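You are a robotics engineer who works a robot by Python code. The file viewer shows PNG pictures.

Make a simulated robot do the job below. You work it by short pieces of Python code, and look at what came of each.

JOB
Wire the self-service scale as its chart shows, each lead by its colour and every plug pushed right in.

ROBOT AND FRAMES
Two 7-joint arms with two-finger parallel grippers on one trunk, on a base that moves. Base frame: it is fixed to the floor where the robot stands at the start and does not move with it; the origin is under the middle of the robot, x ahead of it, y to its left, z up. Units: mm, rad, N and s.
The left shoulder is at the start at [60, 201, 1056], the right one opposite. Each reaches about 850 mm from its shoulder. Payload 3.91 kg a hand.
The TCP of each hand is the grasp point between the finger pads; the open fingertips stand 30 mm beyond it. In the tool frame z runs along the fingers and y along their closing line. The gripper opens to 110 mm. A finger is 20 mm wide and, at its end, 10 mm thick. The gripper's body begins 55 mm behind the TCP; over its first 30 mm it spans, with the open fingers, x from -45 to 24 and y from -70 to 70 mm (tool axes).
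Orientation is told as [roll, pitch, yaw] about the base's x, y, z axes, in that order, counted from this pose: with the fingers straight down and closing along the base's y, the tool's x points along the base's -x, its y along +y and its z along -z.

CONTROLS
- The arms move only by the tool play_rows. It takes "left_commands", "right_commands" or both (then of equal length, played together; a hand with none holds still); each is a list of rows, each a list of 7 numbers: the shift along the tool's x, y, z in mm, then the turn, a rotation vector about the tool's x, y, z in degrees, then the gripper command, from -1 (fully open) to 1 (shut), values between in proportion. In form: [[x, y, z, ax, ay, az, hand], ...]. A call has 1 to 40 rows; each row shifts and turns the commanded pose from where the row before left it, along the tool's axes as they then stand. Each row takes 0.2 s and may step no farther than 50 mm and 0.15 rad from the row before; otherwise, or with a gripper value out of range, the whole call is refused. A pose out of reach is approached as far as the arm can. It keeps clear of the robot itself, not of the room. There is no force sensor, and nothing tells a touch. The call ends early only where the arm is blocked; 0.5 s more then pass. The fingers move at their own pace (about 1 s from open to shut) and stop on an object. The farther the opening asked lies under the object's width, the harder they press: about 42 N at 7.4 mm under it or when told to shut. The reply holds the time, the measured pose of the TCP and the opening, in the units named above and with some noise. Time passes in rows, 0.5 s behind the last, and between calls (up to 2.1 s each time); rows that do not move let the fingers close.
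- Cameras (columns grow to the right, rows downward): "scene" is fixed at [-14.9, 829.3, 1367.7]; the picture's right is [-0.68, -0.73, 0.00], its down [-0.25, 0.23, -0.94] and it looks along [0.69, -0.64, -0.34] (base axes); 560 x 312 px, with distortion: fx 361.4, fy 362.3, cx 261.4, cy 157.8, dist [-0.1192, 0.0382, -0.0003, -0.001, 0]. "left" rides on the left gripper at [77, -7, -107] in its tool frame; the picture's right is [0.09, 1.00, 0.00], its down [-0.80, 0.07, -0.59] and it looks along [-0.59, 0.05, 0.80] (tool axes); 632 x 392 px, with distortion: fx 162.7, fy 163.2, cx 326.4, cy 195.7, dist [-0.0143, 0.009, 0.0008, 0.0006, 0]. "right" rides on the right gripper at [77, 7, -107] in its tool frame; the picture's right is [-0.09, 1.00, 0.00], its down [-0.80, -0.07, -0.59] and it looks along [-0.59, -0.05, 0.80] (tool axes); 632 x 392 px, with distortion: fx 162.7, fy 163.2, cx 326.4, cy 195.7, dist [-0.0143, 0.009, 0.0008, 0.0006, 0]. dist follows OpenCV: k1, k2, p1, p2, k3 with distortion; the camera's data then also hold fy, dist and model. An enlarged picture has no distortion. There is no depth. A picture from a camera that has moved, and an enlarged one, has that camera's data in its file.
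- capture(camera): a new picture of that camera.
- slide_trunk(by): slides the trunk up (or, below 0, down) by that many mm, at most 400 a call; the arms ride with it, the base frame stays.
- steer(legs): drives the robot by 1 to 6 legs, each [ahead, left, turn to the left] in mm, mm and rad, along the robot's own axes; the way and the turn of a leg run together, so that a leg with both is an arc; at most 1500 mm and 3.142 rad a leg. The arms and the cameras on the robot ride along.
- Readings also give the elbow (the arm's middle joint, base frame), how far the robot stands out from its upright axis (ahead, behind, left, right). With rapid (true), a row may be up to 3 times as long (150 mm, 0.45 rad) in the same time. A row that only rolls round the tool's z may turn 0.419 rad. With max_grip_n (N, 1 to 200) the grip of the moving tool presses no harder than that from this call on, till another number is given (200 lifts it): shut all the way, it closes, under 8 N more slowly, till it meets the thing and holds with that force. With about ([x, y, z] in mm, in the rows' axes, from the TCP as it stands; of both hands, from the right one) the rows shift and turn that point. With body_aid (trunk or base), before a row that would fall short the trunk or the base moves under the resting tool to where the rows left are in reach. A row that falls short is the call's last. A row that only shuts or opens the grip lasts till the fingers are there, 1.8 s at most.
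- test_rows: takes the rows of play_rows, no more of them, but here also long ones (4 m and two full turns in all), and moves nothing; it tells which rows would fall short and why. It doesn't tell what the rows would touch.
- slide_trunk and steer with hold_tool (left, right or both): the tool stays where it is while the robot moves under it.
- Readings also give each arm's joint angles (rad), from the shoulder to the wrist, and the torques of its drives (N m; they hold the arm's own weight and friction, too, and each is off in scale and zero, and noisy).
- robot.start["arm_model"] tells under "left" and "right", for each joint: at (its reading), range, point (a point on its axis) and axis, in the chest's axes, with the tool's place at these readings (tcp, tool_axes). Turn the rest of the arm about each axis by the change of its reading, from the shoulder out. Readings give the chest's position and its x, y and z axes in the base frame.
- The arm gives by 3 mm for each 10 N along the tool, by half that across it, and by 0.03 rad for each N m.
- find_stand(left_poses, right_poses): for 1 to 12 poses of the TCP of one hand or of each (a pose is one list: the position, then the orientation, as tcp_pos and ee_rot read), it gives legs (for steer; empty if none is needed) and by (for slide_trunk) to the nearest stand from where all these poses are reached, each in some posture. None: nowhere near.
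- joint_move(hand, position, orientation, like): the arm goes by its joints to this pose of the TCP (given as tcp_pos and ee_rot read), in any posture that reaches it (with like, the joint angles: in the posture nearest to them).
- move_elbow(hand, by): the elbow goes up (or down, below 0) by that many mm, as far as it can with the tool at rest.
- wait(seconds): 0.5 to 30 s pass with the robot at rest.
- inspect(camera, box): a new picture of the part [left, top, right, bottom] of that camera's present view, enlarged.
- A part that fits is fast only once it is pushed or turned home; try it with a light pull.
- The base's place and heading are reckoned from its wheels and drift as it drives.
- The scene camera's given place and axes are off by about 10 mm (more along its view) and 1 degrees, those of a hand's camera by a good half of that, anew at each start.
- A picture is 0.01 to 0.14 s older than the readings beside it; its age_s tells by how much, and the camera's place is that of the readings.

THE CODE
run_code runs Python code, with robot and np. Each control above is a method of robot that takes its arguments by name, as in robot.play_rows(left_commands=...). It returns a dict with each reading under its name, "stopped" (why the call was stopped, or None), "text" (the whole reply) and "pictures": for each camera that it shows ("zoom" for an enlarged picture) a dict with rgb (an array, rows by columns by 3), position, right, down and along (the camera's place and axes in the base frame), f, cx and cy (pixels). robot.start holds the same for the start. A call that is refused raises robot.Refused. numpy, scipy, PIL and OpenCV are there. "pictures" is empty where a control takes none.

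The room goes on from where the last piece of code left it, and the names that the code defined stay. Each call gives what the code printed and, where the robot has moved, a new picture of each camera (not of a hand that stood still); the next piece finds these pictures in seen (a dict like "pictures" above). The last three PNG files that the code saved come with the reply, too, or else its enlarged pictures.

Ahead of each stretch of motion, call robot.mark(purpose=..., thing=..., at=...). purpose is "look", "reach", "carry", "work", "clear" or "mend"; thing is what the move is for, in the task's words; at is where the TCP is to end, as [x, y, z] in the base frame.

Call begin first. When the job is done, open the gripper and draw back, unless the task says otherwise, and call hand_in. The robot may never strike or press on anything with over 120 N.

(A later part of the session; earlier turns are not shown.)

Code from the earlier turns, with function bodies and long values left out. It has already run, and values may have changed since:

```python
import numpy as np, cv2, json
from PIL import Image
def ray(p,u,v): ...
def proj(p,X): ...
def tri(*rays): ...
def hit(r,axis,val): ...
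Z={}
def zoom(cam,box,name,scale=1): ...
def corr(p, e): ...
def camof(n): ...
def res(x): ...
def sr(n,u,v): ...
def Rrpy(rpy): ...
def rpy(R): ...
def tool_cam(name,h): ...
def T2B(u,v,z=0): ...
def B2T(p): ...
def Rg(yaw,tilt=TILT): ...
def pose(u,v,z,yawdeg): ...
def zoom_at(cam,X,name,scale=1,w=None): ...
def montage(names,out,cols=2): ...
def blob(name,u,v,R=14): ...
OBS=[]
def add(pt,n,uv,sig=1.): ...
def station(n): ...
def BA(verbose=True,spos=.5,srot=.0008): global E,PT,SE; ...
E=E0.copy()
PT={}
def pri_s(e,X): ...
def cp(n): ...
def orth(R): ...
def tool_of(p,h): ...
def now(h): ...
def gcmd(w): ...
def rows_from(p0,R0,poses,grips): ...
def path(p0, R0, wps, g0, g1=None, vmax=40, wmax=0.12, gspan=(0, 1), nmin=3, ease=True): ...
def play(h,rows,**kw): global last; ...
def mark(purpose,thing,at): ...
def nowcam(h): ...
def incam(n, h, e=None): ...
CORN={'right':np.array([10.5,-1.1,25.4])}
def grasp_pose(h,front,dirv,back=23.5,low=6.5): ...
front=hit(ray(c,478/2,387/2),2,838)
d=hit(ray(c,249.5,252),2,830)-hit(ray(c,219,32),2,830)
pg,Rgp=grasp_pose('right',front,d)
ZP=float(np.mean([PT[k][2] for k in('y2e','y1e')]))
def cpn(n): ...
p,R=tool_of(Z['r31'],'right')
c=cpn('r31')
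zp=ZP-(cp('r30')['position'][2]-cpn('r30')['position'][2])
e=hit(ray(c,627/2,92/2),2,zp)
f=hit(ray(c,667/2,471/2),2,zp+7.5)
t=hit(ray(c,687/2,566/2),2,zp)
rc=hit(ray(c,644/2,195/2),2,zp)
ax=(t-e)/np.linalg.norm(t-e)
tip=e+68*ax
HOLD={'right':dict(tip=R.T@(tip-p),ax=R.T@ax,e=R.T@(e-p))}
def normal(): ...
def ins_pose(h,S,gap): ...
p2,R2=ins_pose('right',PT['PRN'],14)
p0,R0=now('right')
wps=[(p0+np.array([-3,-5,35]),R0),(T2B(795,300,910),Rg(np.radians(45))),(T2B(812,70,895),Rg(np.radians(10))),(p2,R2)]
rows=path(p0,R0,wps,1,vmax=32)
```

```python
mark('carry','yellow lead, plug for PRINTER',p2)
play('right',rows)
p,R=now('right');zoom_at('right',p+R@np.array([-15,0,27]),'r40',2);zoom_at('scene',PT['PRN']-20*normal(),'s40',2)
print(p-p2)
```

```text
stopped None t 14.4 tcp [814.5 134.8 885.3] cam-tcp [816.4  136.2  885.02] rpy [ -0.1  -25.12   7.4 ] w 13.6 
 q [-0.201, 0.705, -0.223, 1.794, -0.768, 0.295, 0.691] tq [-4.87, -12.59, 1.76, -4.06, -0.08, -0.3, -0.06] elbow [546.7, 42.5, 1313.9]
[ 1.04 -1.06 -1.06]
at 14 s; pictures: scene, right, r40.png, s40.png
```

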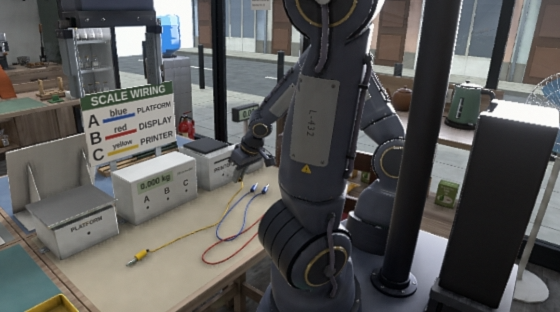

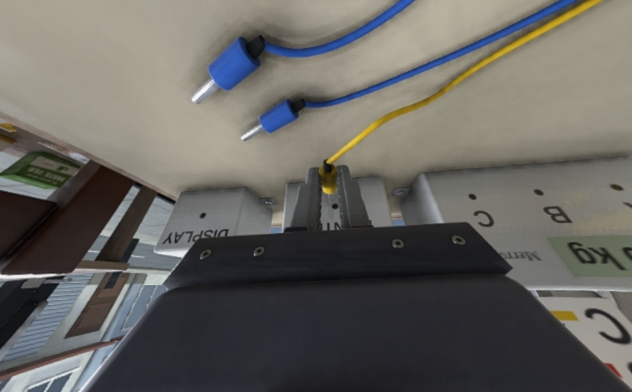

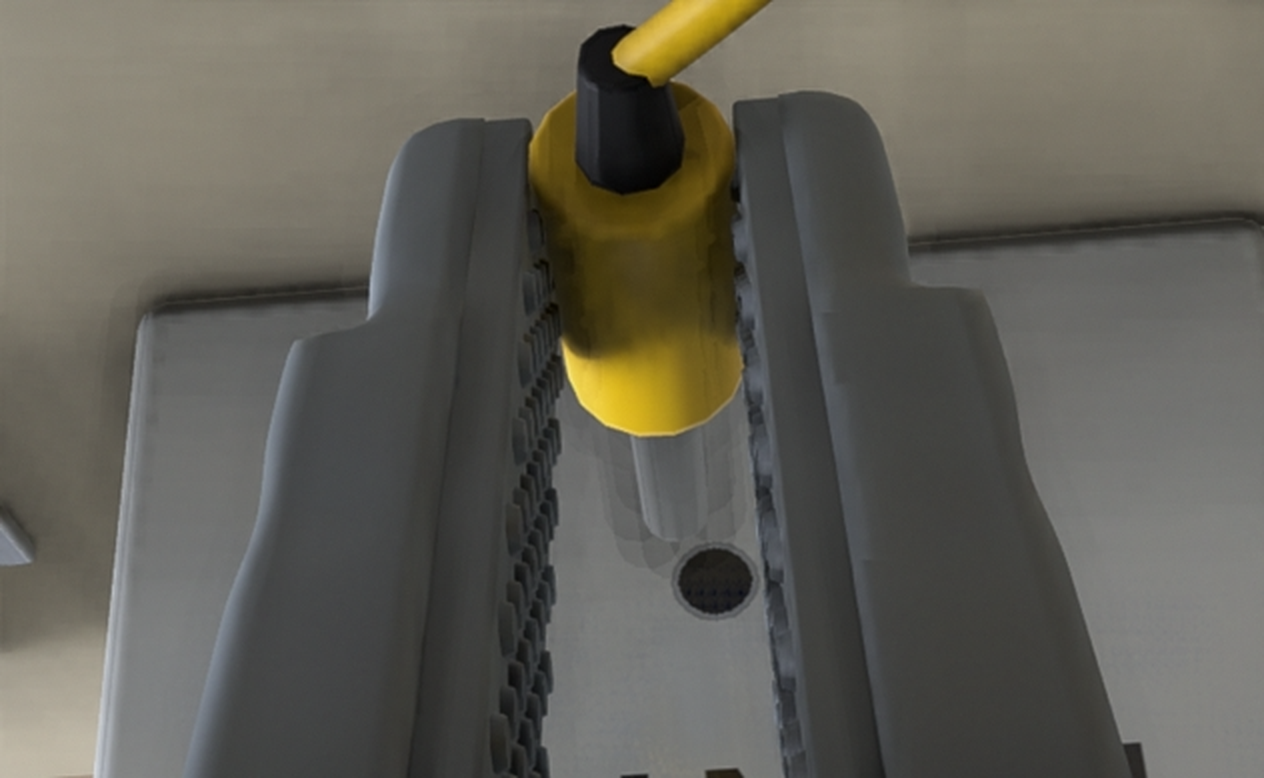

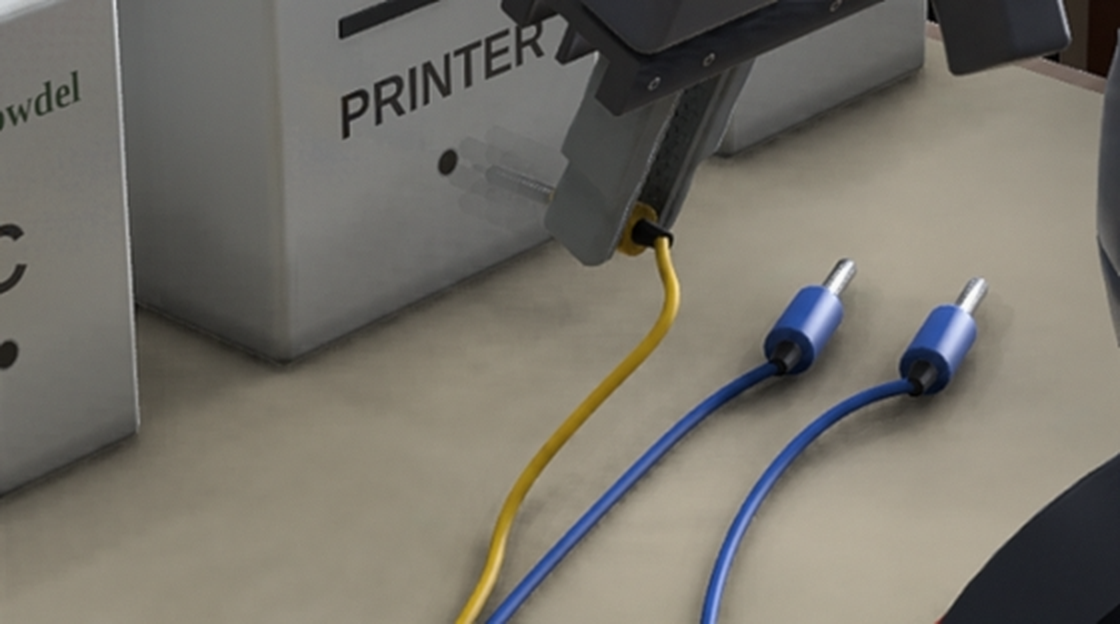

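```python
def see(pt,cam,name,R=None,sig=.8):
    zoom_at(cam,PT[pt],name);uv=proj(cpn(name),PT[pt]);dist=np.linalg.norm(PT[pt]-Z[name]['position'])
    R=R or int(Z[name]['f']*9/dist)+6
    c,a=blob(name,*uv,R=R);print(pt,name,'pred',uv,'found',np.array(c),'area',round(a));add(pt,name,c,sig);return c
def draw(name,pts,col=(0,255,0)):
    im=Z[name]['rgb'].copy()
    for uv in pts: cv2.drawMarker(im,tuple(int(round(a)) for a in uv),col,cv2.MARKER_CROSS,9,1)
    return im
c0,a=blob('r40',715/2,581/2,R=24);print(c0,a);add('PRN','r40',c0,.7)
ims=[draw('r40',[c0])]
for pt,n in(('DIS','r41'),('C','r42'),('B','r43'),('A','r44')):
    ims.append(draw(n,[see(pt,'right',n)]) if True else 0) if False else None
    c=see(pt,'right',n);ims.append(draw(n,[c]))
zoom('right',[180,20,330,150],'r45');ims.append(Z['r45']['rgb'])
montage(ims,'m1.png')
BA(spos=.8,srot=.001)
def offset(h,name,pt):
    # socket relative to the pin tip: (gap, left, up), from this very picture
    c=cp(name);c0=cpn(name);p,R=tool_of(Z[name],h)
    uv=[o[2] for o in OBS if o[0]==pt and o[1]==name][-1];o,d=ray(c,*uv);n=normal()
    S=o+d*((PT[pt]-o)@d)
    Rc=np.array([c['right'],c['down'],c['along']]).T;R0=np.array([c0['right'],c0['down'],c0['along']]).T
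    S0=c0['position']+R0@Rc.T@(S-c['position'])
    dv=S0-(p+R@HOLD[h]['tip']);return np.array([dv@n,dv@np.array([-n[1],n[0],0]),dv[2]])
print(offset('right','r40','PRN'))
```

```text
(np.float64(356.9976133162048), np.float64(289.861548267083)) 895.256374197598
DIS r41 pred [317.07 192.86] found [325.32 191.39] area 809
C r42 pred [343.28 186.4 ] found [356.2  186.55] area 1144
B r43 pred [360.06 183.22] found [373.42 183.33] area 1148
A r44 pred [499.12 184.51] found [511.55 183.32] area 948
cost 13.69268173240963 171
[[-0.36  2.38  3.98 -0.9   0.08 -0.05]
 [-2.39  2.87  4.46  0.34  0.1  -0.01]
 [ 4.47  0.6  13.99 -1.71  0.43 -0.73]]
[[1.66 2.48 2.29 0.18 0.16 0.14]
 [1.07 2.51 1.71 0.13 0.12 0.11]
 [3.76 6.33 2.64 0.27 0.2  0.28]]
A [844.47 445.52 865.15] [896.55 328.36 865.15] [1.02 1.15 2.95]
B [853.88 376.32 865.46] [896.61 258.52 865.46] [1.03 1.16 2.95]
C [863.32 307.   865.59] [896.67 188.56 865.59] [1.07 1.21 2.97]
DIS [908.27 -20.05 865.39] [ 897.39 -141.56  865.39] [1.66 1.78 2.97]
PLAT [820.34 618.93 865.44] [895.87 503.44 865.44] [1.19 1.37 2.93]
PRN [885.15 148.42 865.41] [897.06  28.49 865.41] [1.26 1.4  2.97]
b1e [746.5   97.68 830.94] [752.86  -3.22 830.94] [1.35 1.52 3.11]
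b1t [779.9   38.91 830.64] [778.08 -65.94 830.64] [1.71 1.93 3.13]
b2e [780.31 118.01 830.79] [789.08  12.4  830.79] [1.39 1.51 3.12]
b2t [813.15  58.76 830.66] [813.69 -50.72 830.66] [1.78 1.94 3.13]
r1e [619.12  83.48 830.79] [624.72  -0.23 830.79] [1.22 1.38 3.08]
r1t [630.94  16.63 830.26] [627.48 -68.06 830.26] [1.33 1.56 3.08]
r2e [657.28  90.74 830.56] [663.51   1.86 830.56] [1.24 1.4  3.09]
r2t [668.96  23.24 830.55] [666.04 -66.6  830.55] [1.34 1.57 3.08]
y1e [701.09 547.32 830.8 ] [768.1  448.45 830.8 ] [1.   1.06 2.99]
y1t [701.11 614.88 830.57] [777.17 515.4  830.57] [1.15 1.18 2.98]
y2e [740.02 547.79 830.65] [806.75 443.69 830.65] [1.02 1.12 3.  ]
y2t [739.14 615.5  831.  ] [814.95 510.92 831.  ] [1.12 1.25 2.98]
[13.63  3.74  1.05]
at 14 s; pictures: r44.png, r45.png, m1.png
```

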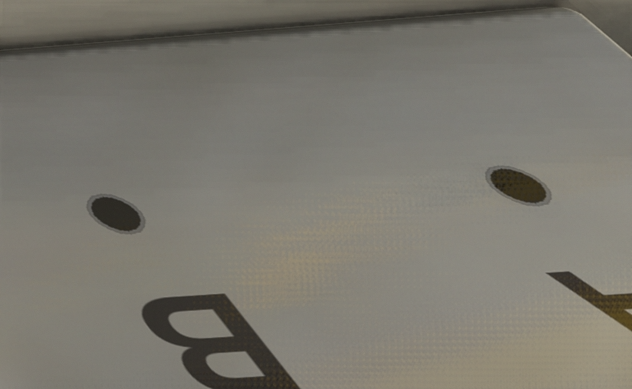

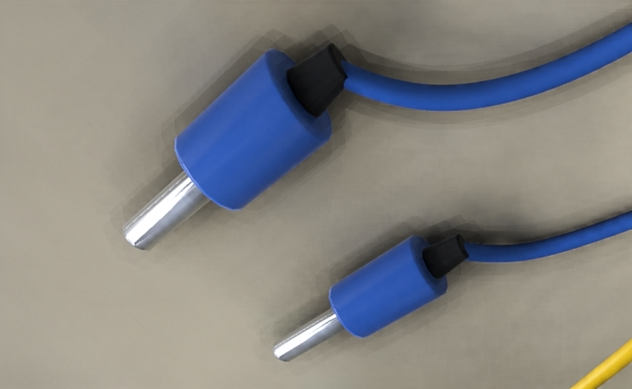

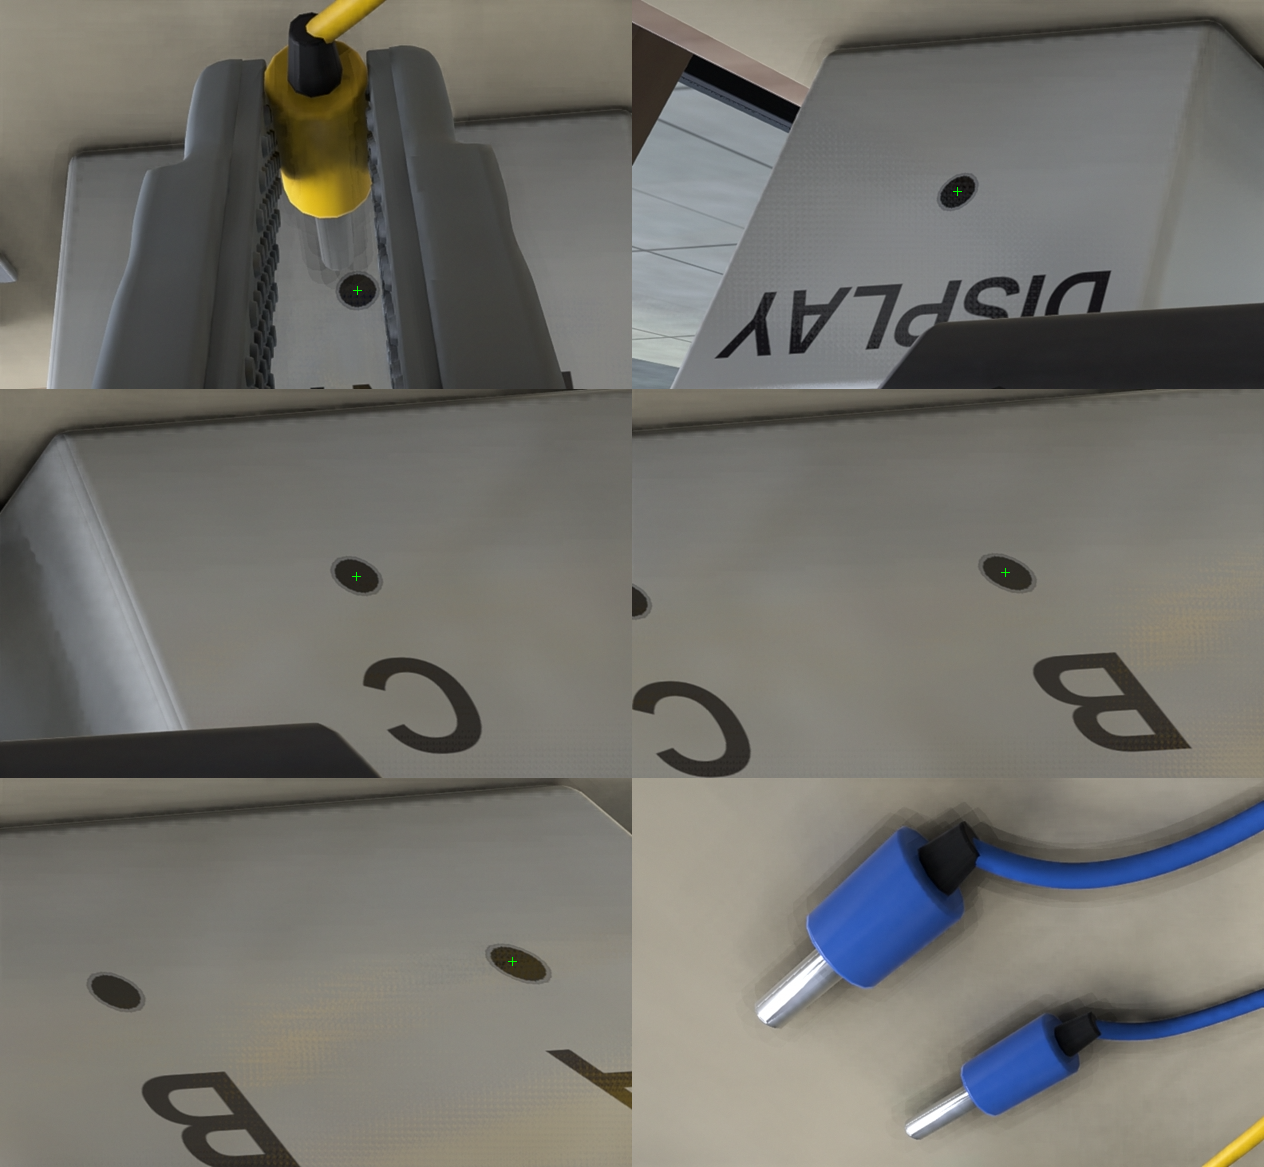

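```python
def blob2(name,u,v,R):
    for i in range(3): (u,v),a=blob(name,u,v,R)
    return (u,v),a
for i,o in enumerate(OBS):
    if o[1] in('r41','r42','r43','r44'):
        c,a=blob2(o[1],*o[2],50);print(o[0],o[2],np.array(c));OBS[i]=(o[0],o[1],np.array(c),o[3])
add('y1e','r31',(1203/2,45/2),1);add('b1e','r45',(341,62),2);add('b2e','r45',(464,246),1.5);add('b2t','r45',(277,354),2);add('b1t','r45',(130,243),3)
add('PRN','s40',blob2('s40',224,81,9)[0],.4)
BA(spos=.8,srot=.001)
def camR(c): return np.array([c['right'],c['down'],c['along']]).T
def set_hold(h,name,e_uv,t_uv,zp):
    c=cp(name);e=hit(ray(c,*e_uv),2,zp);t=hit(ray(c,*t_uv),2,zp);ax=(t-e)/np.linalg.norm(t-e);tip=e+68*ax
    Rc=camR(c);H=dict(ctip=Rc.T@(tip-c['position']),cax=Rc.T@ax,ce=Rc.T@(e-c['position']));HOLD[h]=H;upd_hold(h,name)
def upd_hold(h,name):
    H=HOLD[h];c=incam(name,h);Rc=camR(c);H['tip']=c['position']+Rc@H['ctip'];H['ax']=Rc@H['cax'];H['e']=c['position']+Rc@H['ce']
def offset(h,name,pt):
    c=cp(name);uv=[o[2] for o in OBS if o[0]==pt and o[1]==name][-1];o,d=ray(c,*uv);n=normal()
    S=o+d*((PT[pt]-o)@d);dv=S-(c['position']+camR(c)@HOLD[h]['ctip']);a=camR(c)@HOLD[h]['cax'];Y=np.array([-n[1],n[0],0])
    print('axis off (left,up) deg',np.degrees([a@Y,a[2]]))
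    return np.array([dv@n,dv@Y,dv[2]])
ZP=float(np.mean([PT[k][2] for k in('y2e','y1e')]))
set_hold('right','r31',(627/2,92/2),(687/2,566/2),ZP);print(HOLD)
off=offset('right','r40','PRN');print(off)
c=cp('r40');tipw=c['position']+camR(c)@HOLD['right']['ctip'];ew=c['position']+camR(c)@HOLD['right']['ce']
print('scene pred tip',2*proj(cp('s40'),tipw),'e',2*proj(cp('s40'),ew),'sock',2*proj(cp('s40'),PT['PRN']))
g=Z['s40']['rgb'][55:135,200:350].astype(float);g=np.clip((g-60)*3,0,255).astype(np.uint8)
Image.fromarray(g).resize((1200,640),Image.BICUBIC).save('a.png')
```

```text
DIS [325.32 191.39] [325.33 191.4 ]
C [356.2  186.55] [356.18 186.56]
B [373.42 183.33] [374.83 183.73]
A [511.55 183.32] [517.67 185.3 ]
cost 18.36570488034236 189
[[-1.22  2.29  3.46 -0.87  0.21 -0.04]
 [-1.73  2.38  5.18  0.36  0.11 -0.03]
 [ 5.43  0.39 14.03 -1.76  0.36 -0.75]]
[[1.6  2.46 2.22 0.18 0.16 0.14]
 [1.02 2.43 1.68 0.13 0.12 0.11]
 [3.69 6.25 2.57 0.26 0.2  0.27]]
A [844.15 446.06 864.67] [896.3  328.94 864.67] [0.99 1.13 2.88]
B [853.79 376.83 864.68] [896.59 259.04 864.68] [1.   1.14 2.88]
C [863.3  307.53 864.69] [896.72 189.08 864.69] [1.03 1.19 2.89]
DIS [907.92 -18.67 864.75] [ 897.24 -140.15  864.75] [1.6  1.71 2.9 ]
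PLAT [820.13 619.48 864.73] [895.74 504.01 864.73] [1.17 1.34 2.86]
PRN [884.88 149.19 864.68] [896.89  29.28 864.68] [1.21 1.38 2.9 ]
b1e [745.4   98.5  830.36] [751.87  -2.27 830.36] [1.15 1.29 3.03]
b1t [780.2   39.28 829.86] [778.43 -65.61 829.86] [1.51 1.73 3.05]
b2e [779.45 118.54 829.72] [788.31  13.03 829.72] [1.22 1.29 3.01]
b2t [812.99  60.13 830.37] [813.71 -49.34 830.37] [1.59 1.64 3.03]
r1e [618.93  84.13 830.25] [624.62   0.44 830.25] [1.18 1.33 3.02]
r1t [630.8   17.34 829.65] [627.44 -67.33 829.65] [1.29 1.5  3.02]
r2e [657.08  91.4  829.99] [663.4    2.54 829.99] [1.2  1.35 3.03]
r2t [668.8   23.96 829.91] [665.98 -65.86 829.91] [1.31 1.52 3.02]
y1e [700.92 547.74 830.16] [767.99 448.89 830.16] [0.97 1.03 2.92]
y1t [700.83 615.29 829.94] [776.95 515.84 829.94] [1.13 1.14 2.91]
y2e [739.81 548.23 830.01] [806.6  444.16 830.01] [0.99 1.09 2.93]
y2t [738.92 615.94 830.33] [814.78 511.38 830.33] [1.1  1.22 2.91]
{'right': {'ctip': array([  5.92,   6.13, 187.27]), 'cax': array([0.09, 0.48, 0.87]), 'ce': array([  0.13, -26.7 , 128.  ]), 'tip': array([-43.02,   0.9 ,  43.6 ]), 'ax': array([-0.91,  0.01,  0.42]), 'e': array([18.67,  0.44, 14.98])}}
axis off (left,up) deg [-0.09  0.23]
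[12.06  3.31  1.05]
scene pred tip [485.63 172.54] e [664.07 240.76] sock [446.86 161.32]
at 14 s; pictures: a.png
```

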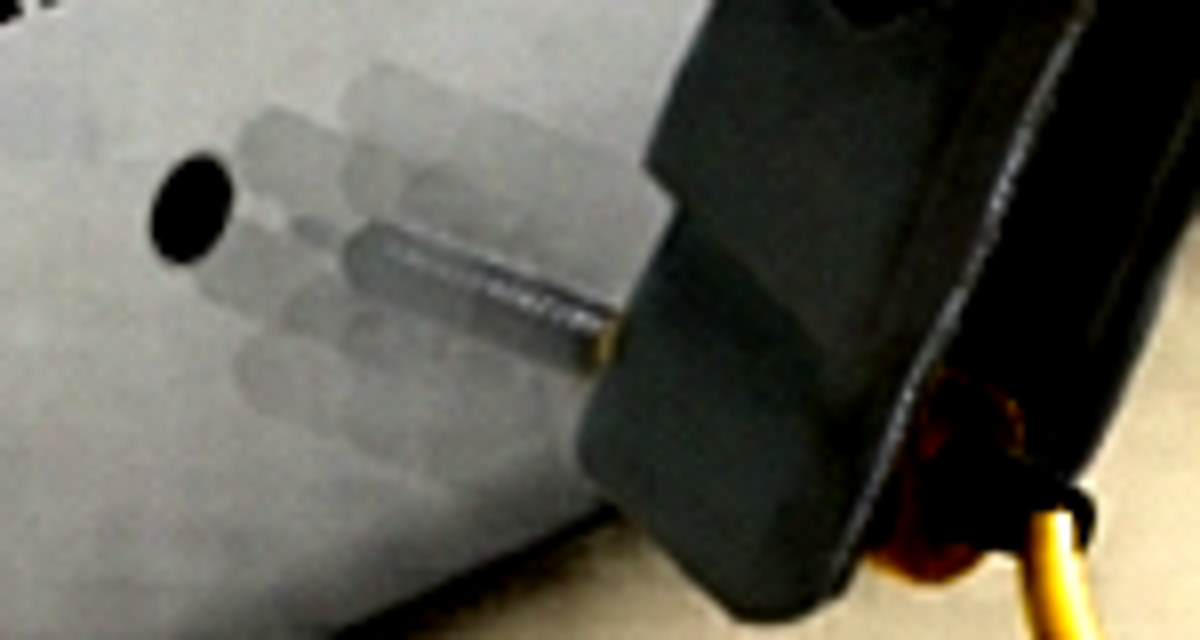

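```python
def nudge_rows(h,steps,g):
    # steps: list of (forward,left,up) in the socket's axes
    p,R=now(h);n=normal();B=np.c_[n,[-n[1],n[0],0],[0,0,1]]
    gs=g if isinstance(g,(list,tuple)) else [g]*len(steps)
    return [[float(a) for a in np.r_[R.T@B@np.array(s,float),0,0,0,gg]] for s,gg in zip(steps,gs)]
mark('carry','yellow lead, plug for PRINTER',now('right')[0]+10*normal())
play('right',nudge_rows('right',[(5,2.3,.75),(5,1.0,.3)],1))
p,R=now('right');zoom_at('right',p+R@np.array([-15,0,27]),'r50',2);zoom_at('scene',PT['PRN']-20*normal(),'s50',2)
def overlay(h,name,out):
    # expected outline of the hole for a pin on its axis, at gaps 0 and 2
    c=cp(name);Rc=camR(c);tip=c['position']+Rc@HOLD[h]['ctip'];a=Rc@HOLD[h]['cax'];n=normal();Y=np.array([-n[1],n[0],0])
    g=(PT['B']-tip)@n;ctr=tip+a*g
    im=np.array(Image.fromarray(np.clip(Z[name]['rgb']*1.5,0,255).astype(np.uint8)).resize((632*4,389*4),Image.BICUBIC))
    for t in np.linspace(0,2*np.pi,24,endpoint=False):
        uv=(proj(c,ctr+4.2*(np.cos(t)*Y+np.sin(t)*np.array([0,0,1])))+.5)*4;cv2.circle(im,(int(uv[0]),int(uv[1])),2,(0,255,0),-1)
    u,v=((proj(c,ctr)+.5)*4).astype(int);Image.fromarray(im[max(v-300,0):v+200,u-350:u+350]).save(out);return g,ctr
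print(overlay('right','r50','a.png'),PT['PRN'])
```

```text
stopped None t 15.2 tcp [824.4 140.  885.5] cam-tcp [823.72 139.05 885.64] rpy [ -0.23 -25.12   7.5 ] w 13.6 
 q [-0.187, 0.723, -0.202, 1.758, -0.756, 0.318, 0.675] tq [-4.99, -13.13, 1.9, -3.98, -0.07, -0.39, -0.06] elbow [548.7, 43.7, 1308.3]
(np.float64(4.741635160421336), array([885.29, 147.9 , 864.45])) [884.88 149.19 864.68]
at 15 s; pictures: scene, right, r50.png, s50.png, a.png
```

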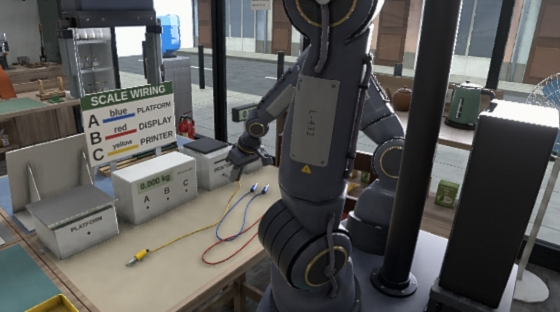

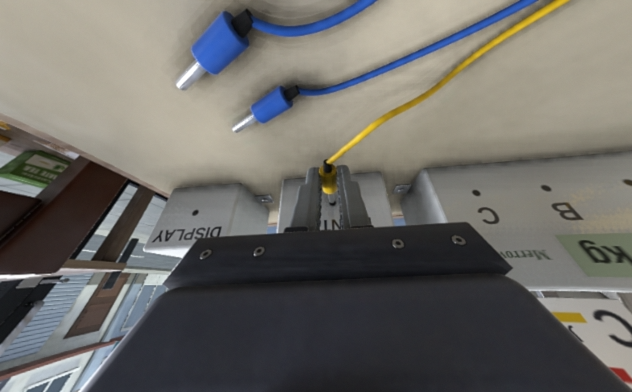

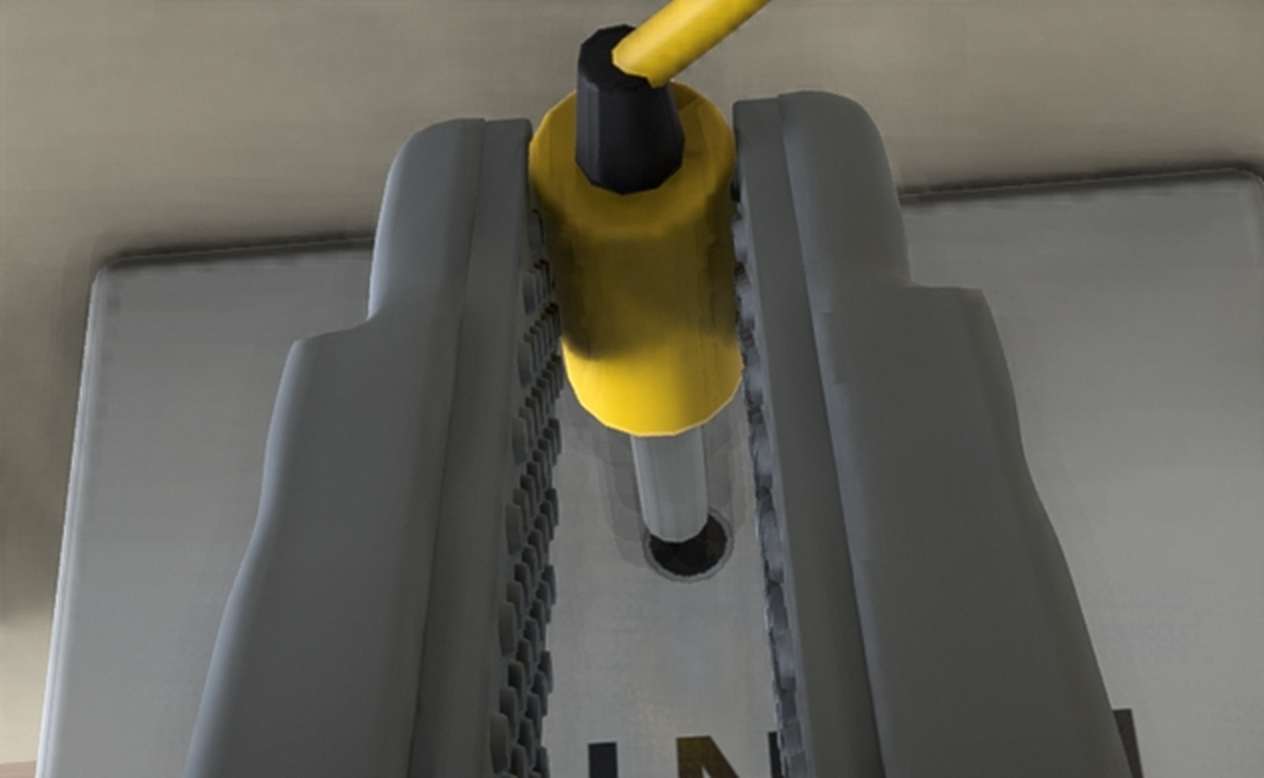

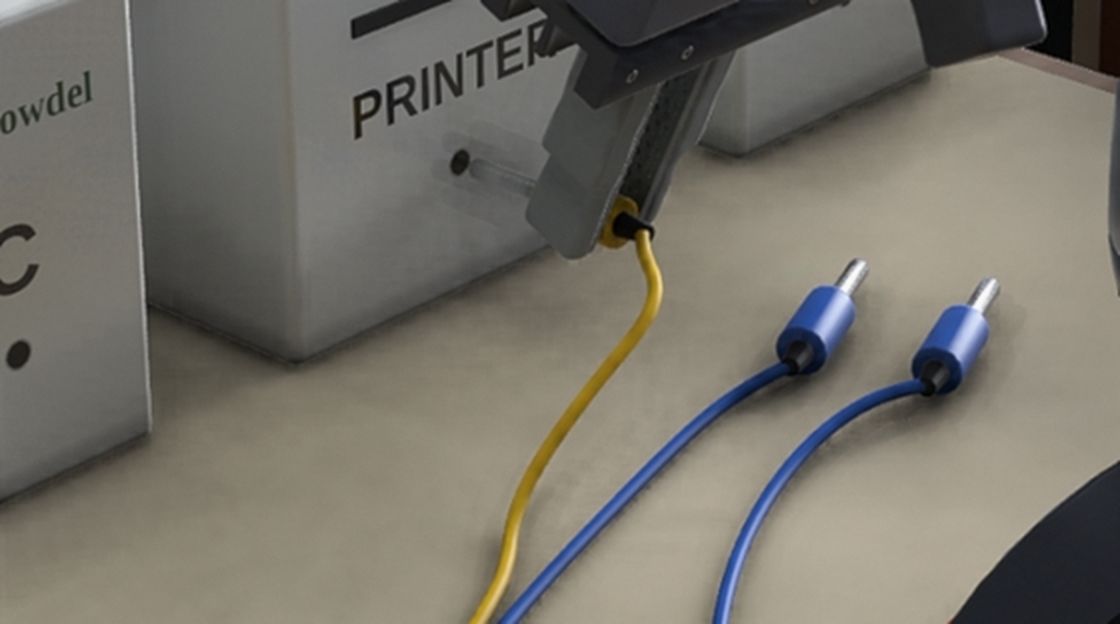

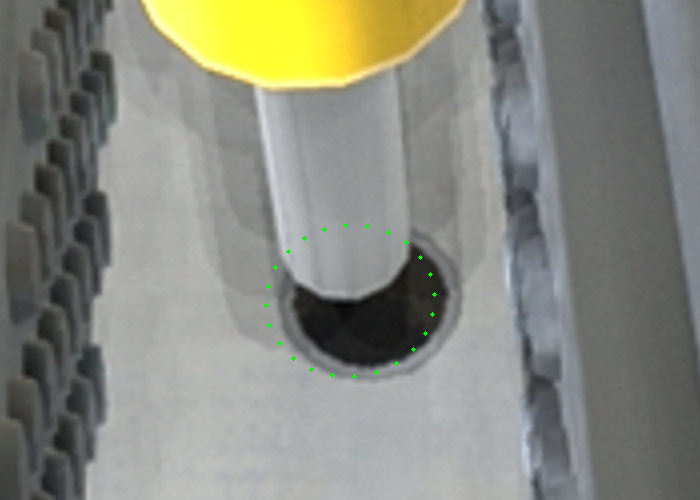

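```python
CNT=[100]
def fix(h,pts,out='fix.png',ba=True):
    ims=[];nm=None
    for pt in pts:
        CNT[0]+=1;nm=h[0]+str(CNT[0]);zoom_at(h,PT[pt],nm);uv=proj(cpn(nm),PT[pt]);dist=(PT[pt]-Z[nm]['position'])@Z[nm]['along']
        c,a=blob2(nm,*uv,int(Z[nm]['f']*8/dist)+8);add(pt,nm,c,.8);print(pt,'d px',np.array(c)-uv,round(a))
        u,v=int(c[0]),int(c[1]);im=np.pad(draw(nm,[c]),((90,90),(110,110),(0,0)));ims.append(im[v:v+180,u:u+220])
    montage(ims,out,cols=len(ims))
    if ba: BA(verbose=False,spos=.9,srot=.0012)
    return nm
def off_pt(h,name,pt):
    c=cp(name);n=normal();dv=PT[pt]-(c['position']+camR(c)@HOLD[h]['ctip']);a=camR(c)@HOLD[h]['cax'];Y=np.array([-n[1],n[0],0])
    print('axis off (left,up) deg',np.degrees([a@Y,a[2]]))
    return np.array([dv@n,dv@Y,dv[2]])
nm=fix('right',['DIS','C','B','A']);print(off_pt('right',nm,'PRN'),off_pt('right','r40','PRN'));print(overlay('right','r50','a.png'))
```

```text
DIS d px [-9.33  1.42] 874
C d px [ 7.3  -2.39] 1235
B d px [11.9  -3.45] 1335
A d px [17.42 -4.21] 1429
axis off (left,up) deg [-0.09  0.2 ]
axis off (left,up) deg [-0.08  0.19]
[2.51 1.05 1.09] [11.87  3.3   1.11]
(np.float64(2.744323176912093), array([884.21, 148.21, 863.87]))
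at 15 s; pictures: r104.png, fix.png, a.png
```

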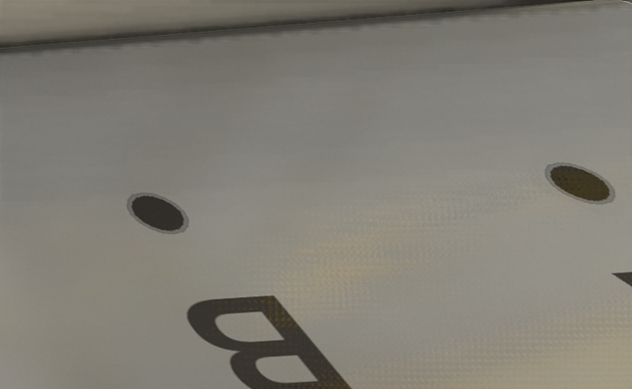

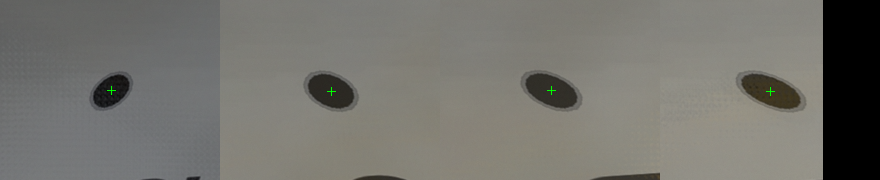

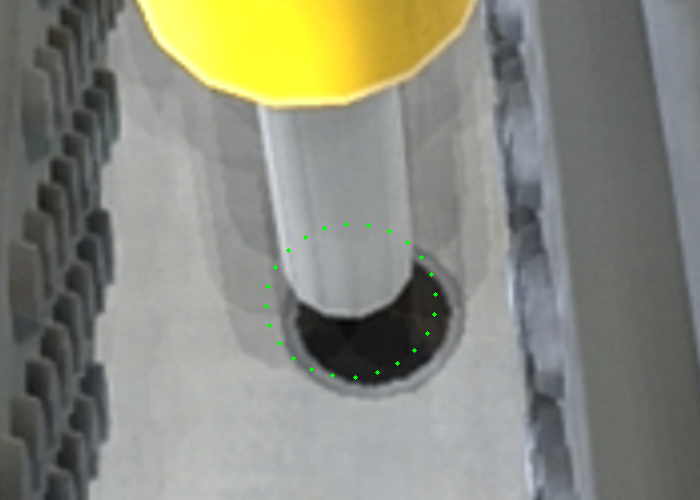

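```python
mark('work','yellow lead, plug into PRINTER',now('right')[0]+33*normal())
play('right',nudge_rows('right',[(1,1.2,1.2),(3,0,0),(4,0,0),(5,0,0)],1))
p,R=now('right');zoom_at('right',p+R@np.array([-15,0,27]),'r60',2);zoom_at('scene',PT['PRN']-20*normal(),'s60',2)
def fixq(h,pts):
    nm=fix(h,pts);return nm
import os
nm=fix('right',['DIS','C','B']);print(off_pt('right',nm,'PRN'))
def show(*names):
    for n in names: Image.fromarray(Z[n]['rgb']).resize((Z[n]['rgb'].shape[1]*2,Z[n]['rgb'].shape[0]*2),Image.LANCZOS).save('v_'+n+'.png')
show('r60','s60')
```

```text
stopped None t 16.4 tcp [837.  142.2 885.4] cam-tcp [837.07 142.92 886.14] rpy [ -0.13 -24.98   7.29] w 13.6 
 q [-0.166, 0.745, -0.175, 1.703, -0.737, 0.351, 0.649] tq [-6.81, -14.27, 2.09, -4.43, -0.24, -0.78, -0.02] elbow [557.0, 43.5, 1299.9]
DIS d px [3.28 0.61] 947
C d px [5.88 2.33] 1381
B d px [7.12 2.65] 1504
axis off (left,up) deg [-0.22  0.05]
[-10.23  -0.02   0.6 ]
at 16 s; pictures: scene, right, fix.png, v_r60.png, v_s60.png
```

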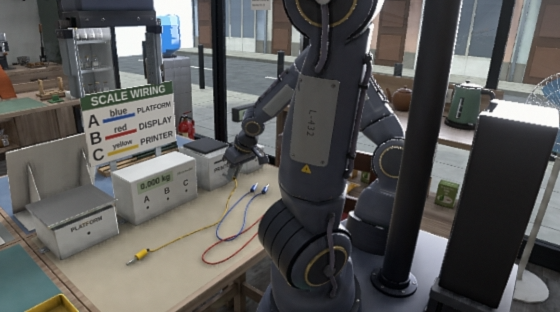

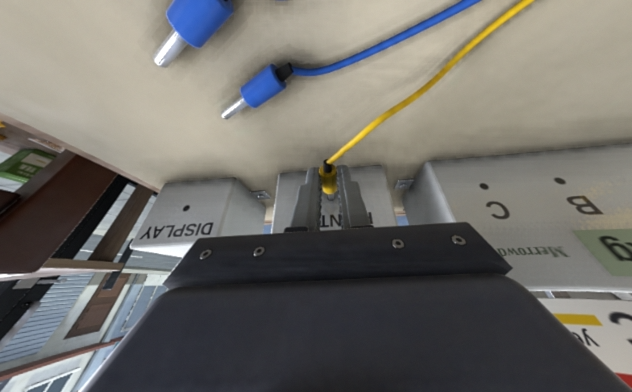

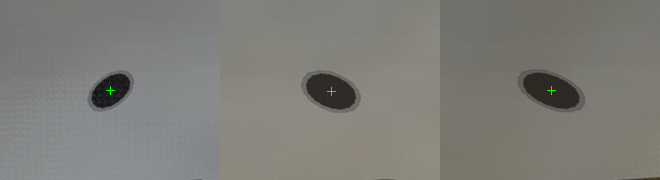

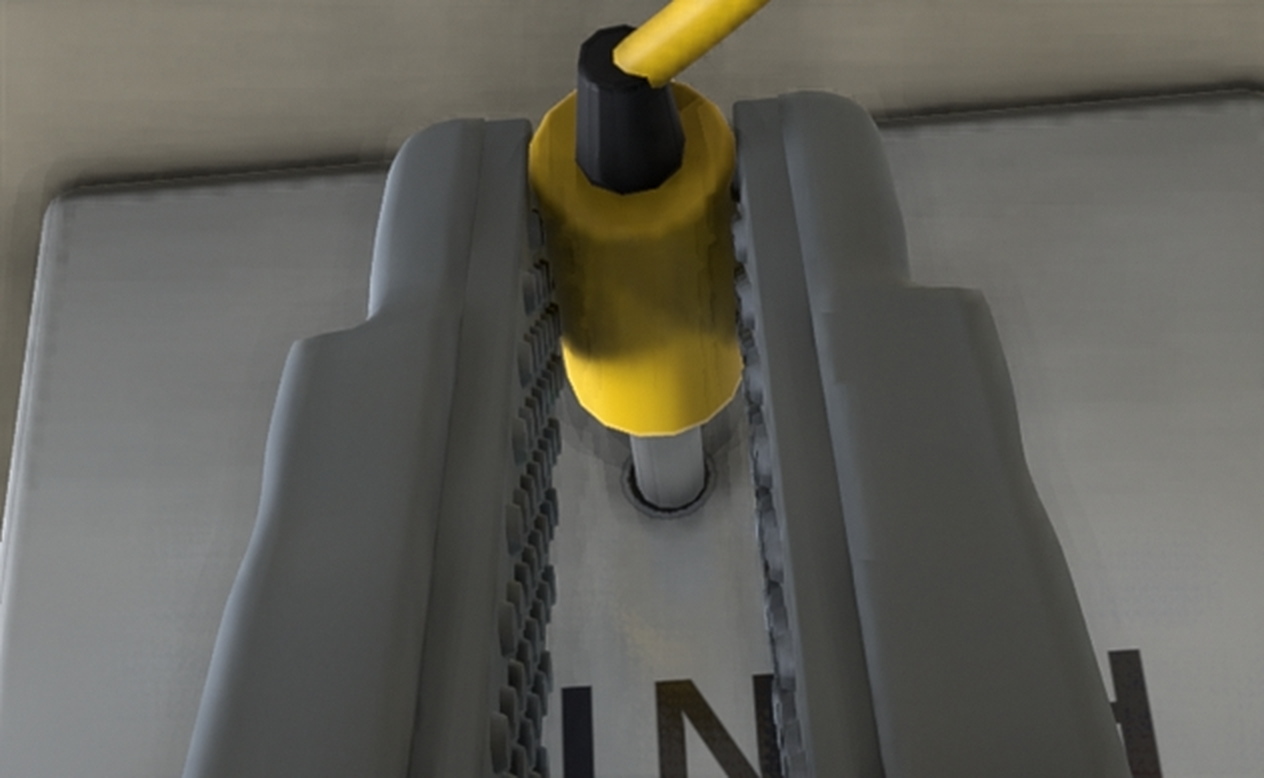

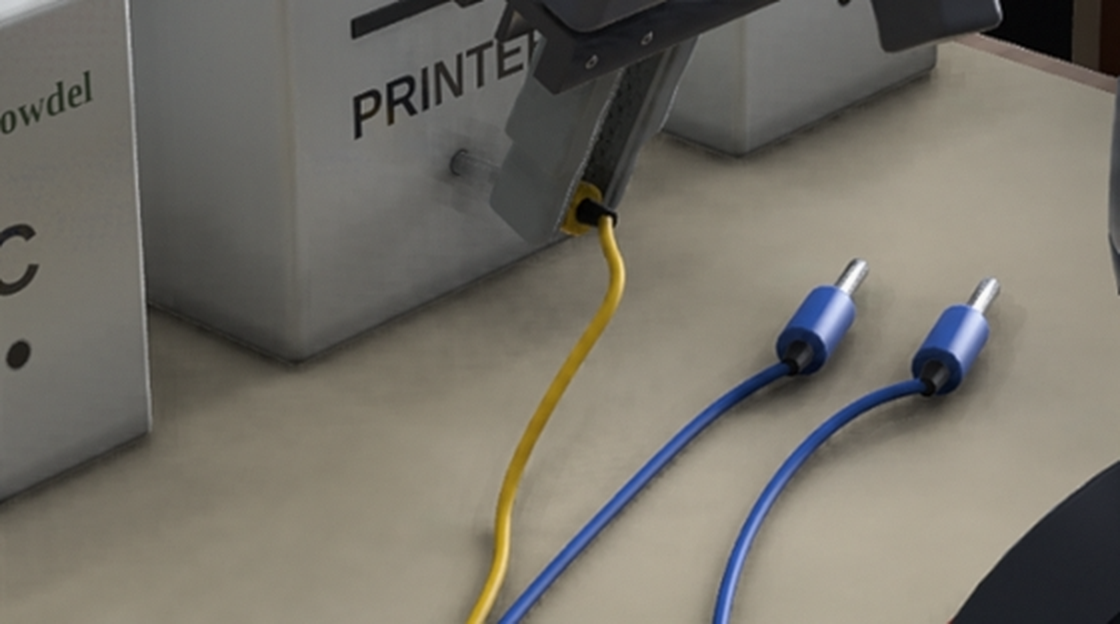

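```python
play('right',nudge_rows('right',[(4,0,.3),(6,0,0),(6,0,0),(4,0,0),(2,0,0)],1))
p,R=now('right');zoom_at('right',p+R@np.array([-15,0,27]),'r70');zoom_at('scene',PT['PRN']-20*normal(),'s70')
nm=fix('right',['DIS','C','B']);print(off_pt('right',nm,'PRN'))
show('r70','s70')
```

```text
stopped None t 17.8 tcp [853.8 144.8 886. ] cam-tcp [854.04 144.42 886.26] rpy [  0.01 -24.55   7.4 ] w 13.6 
 q [-0.119, 0.78, -0.119, 1.614, -0.703, 0.41, 0.588] tq [-7.49, -14.67, 3.13, -7.36, -0.37, -1.96, -0.06] elbow [570.2, 36.4, 1291.0]
DIS d px [-7.61 -3.28] 1072
C d px [ 8.42 -3.24] 1607
B d px [13.32 -3.29] 1767
axis off (left,up) deg [-0.04 -0.38]
[-28.6    0.11   0.94]
at 18 s; pictures: scene, right, fix.png, v_r70.png, v_s70.png
```

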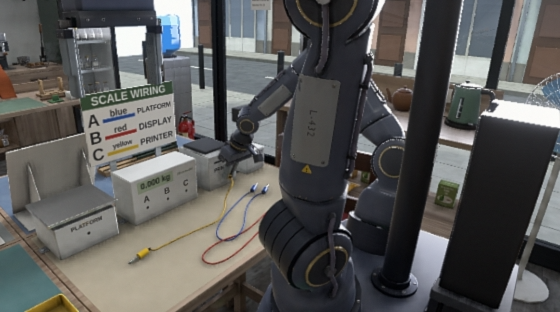

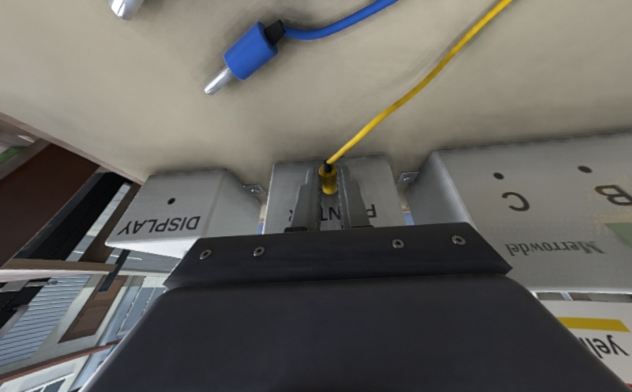

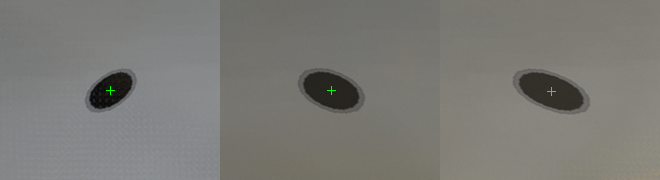

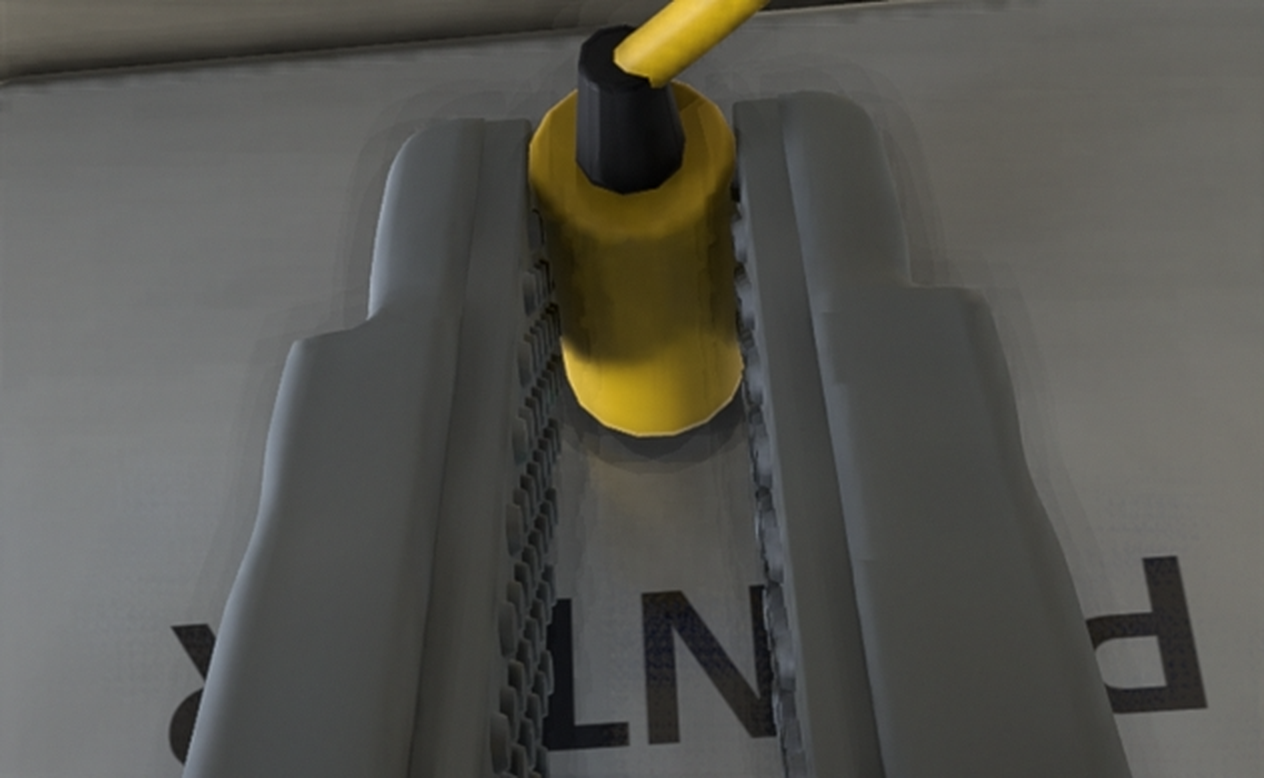

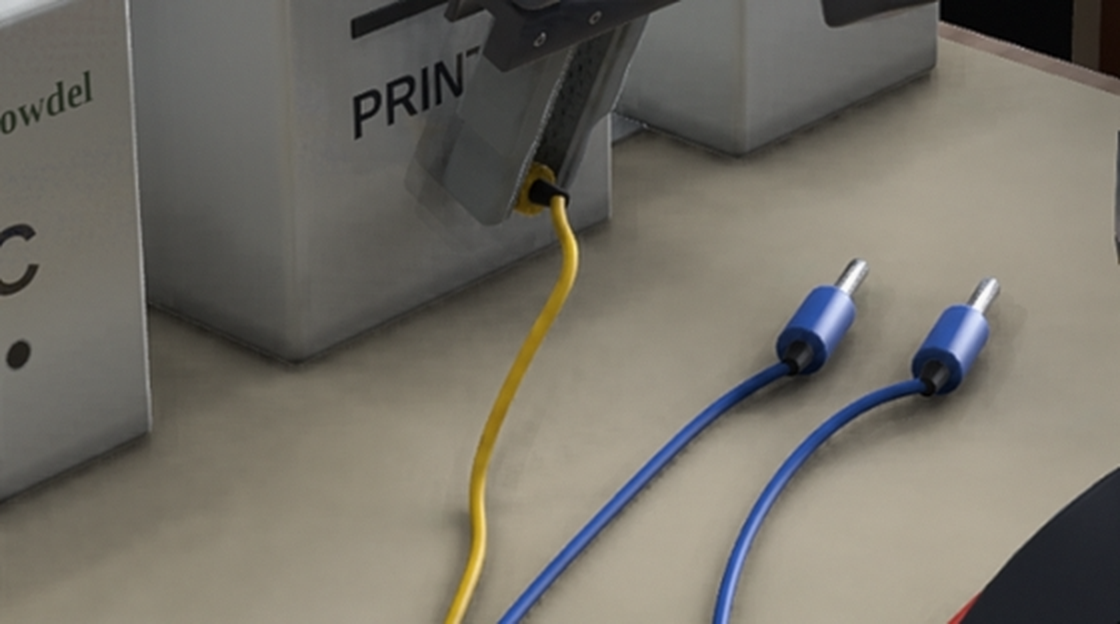

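```python
play('right',nudge_rows('right',[(2,0,0),(2,0,0)],1))
p,R=now('right');zoom_at('right',p+R@np.array([-15,0,27]),'r80');zoom_at('scene',PT['PRN']-20*normal(),'s80')
nm=fix('right',['DIS','C','B']);print(off_pt('right',nm,'PRN'))
show('r80','s80')
```

```text
stopped None t 18.4 tcp [858.2 144.3 885.6] cam-tcp [856.82 145.92 887.3 ] rpy [ -0.05 -24.27   7.48] w 13.6 
 q [-0.113, 0.787, -0.11, 1.599, -0.698, 0.424, 0.578] tq [-7.99, -16.48, 3.29, -7.87, -0.5, -2.39, -0.03] elbow [570.7, 37.2, 1289.2]
DIS d px [-1.89  1.59] 1079
C d px [17.24  0.55] 1648
B d px [23.49  0.27] 1825
axis off (left,up) deg [-0.02 -0.68]
[-31.58   0.06   1.1 ]
at 18 s; pictures: scene, fix.png, v_r80.png, v_s80.png
```

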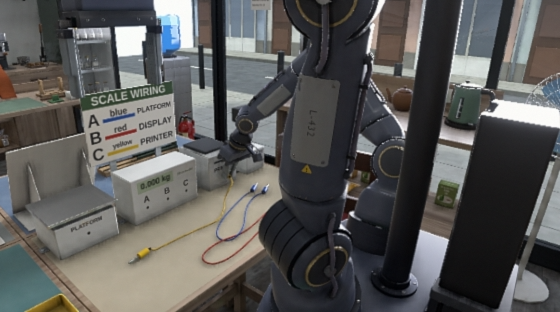

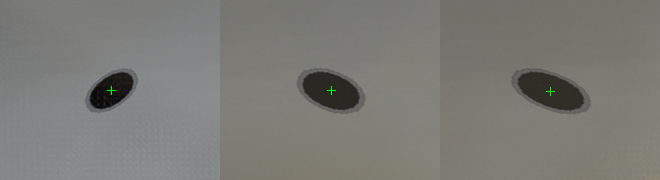

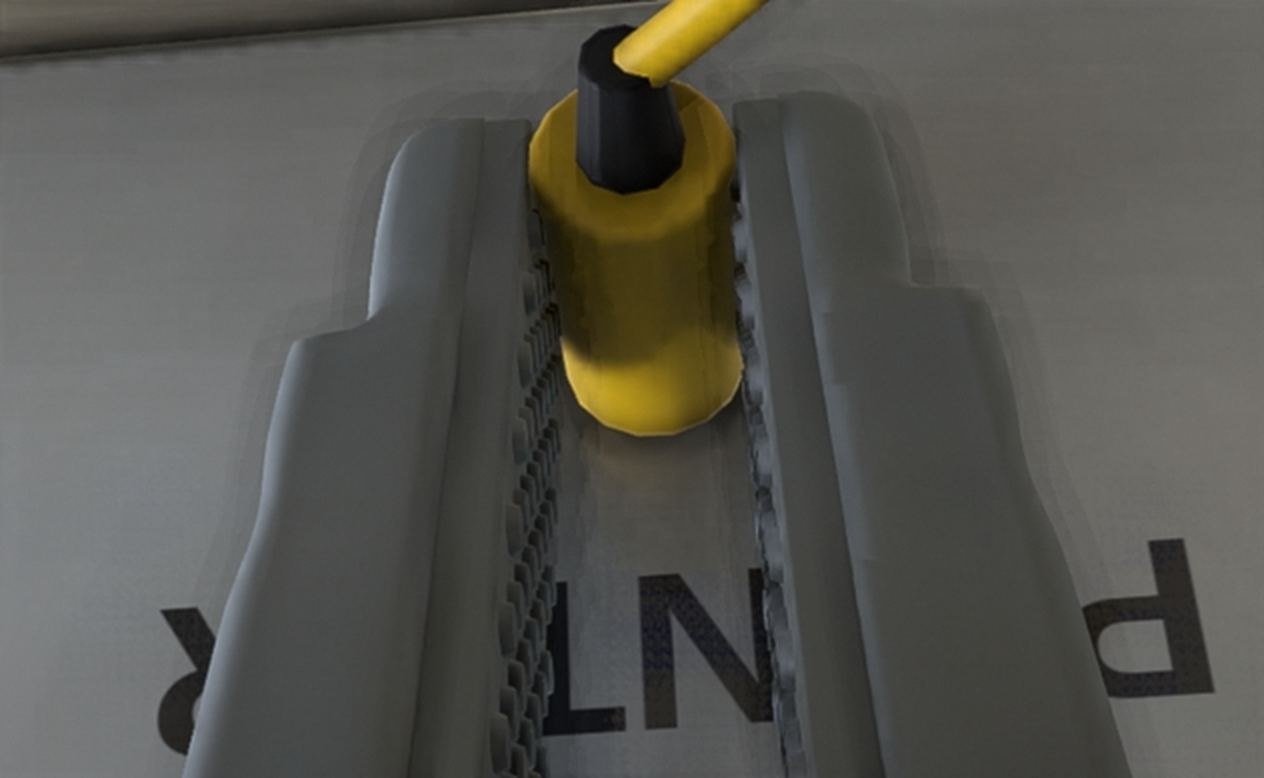

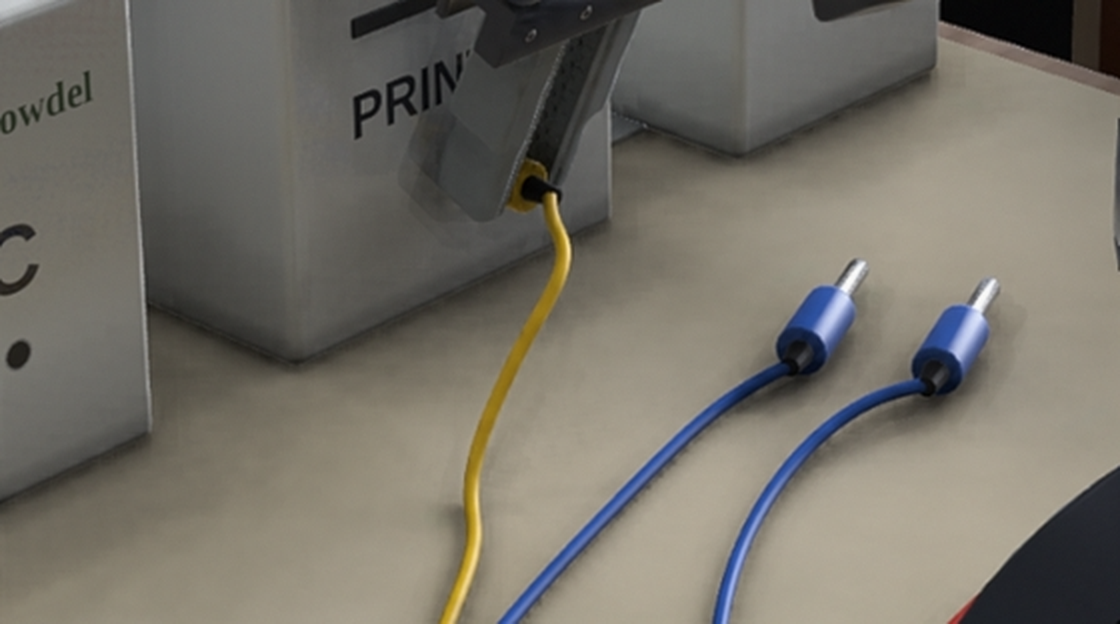

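```python
play('right',nudge_rows('right',[(2,0,0),(2,0,0)],1))
p,R=now('right');zoom_at('right',p+R@np.array([-15,0,27]),'r90');zoom_at('scene',PT['PRN']-20*normal(),'s90')
nm=fix('right',['DIS','C','B']);print(off_pt('right',nm,'PRN'))
show('r90','s90')
```

```text
stopped None t 19.1 tcp [858.3 144.3 885.8] cam-tcp [857.38 144.69 886.07] rpy [ -0.09 -24.14   7.56] w 13.6 
 q [-0.108, 0.791, -0.103, 1.59, -0.695, 0.433, 0.571] tq [-7.43, -16.88, 3.97, -11.3, -0.69, -3.43, -0.06] elbow [572.0, 37.4, 1285.8]
DIS d px [-2.82 -3.58] 1078
C d px [-0.83 -4.53] 1644
B d px [ 0.88 -4.78] 1825
axis off (left,up) deg [ 0.04 -0.8 ]
[-31.63   0.15   1.15]
at 19 s; pictures: scene, fix.png, v_r90.png, v_s90.png
```

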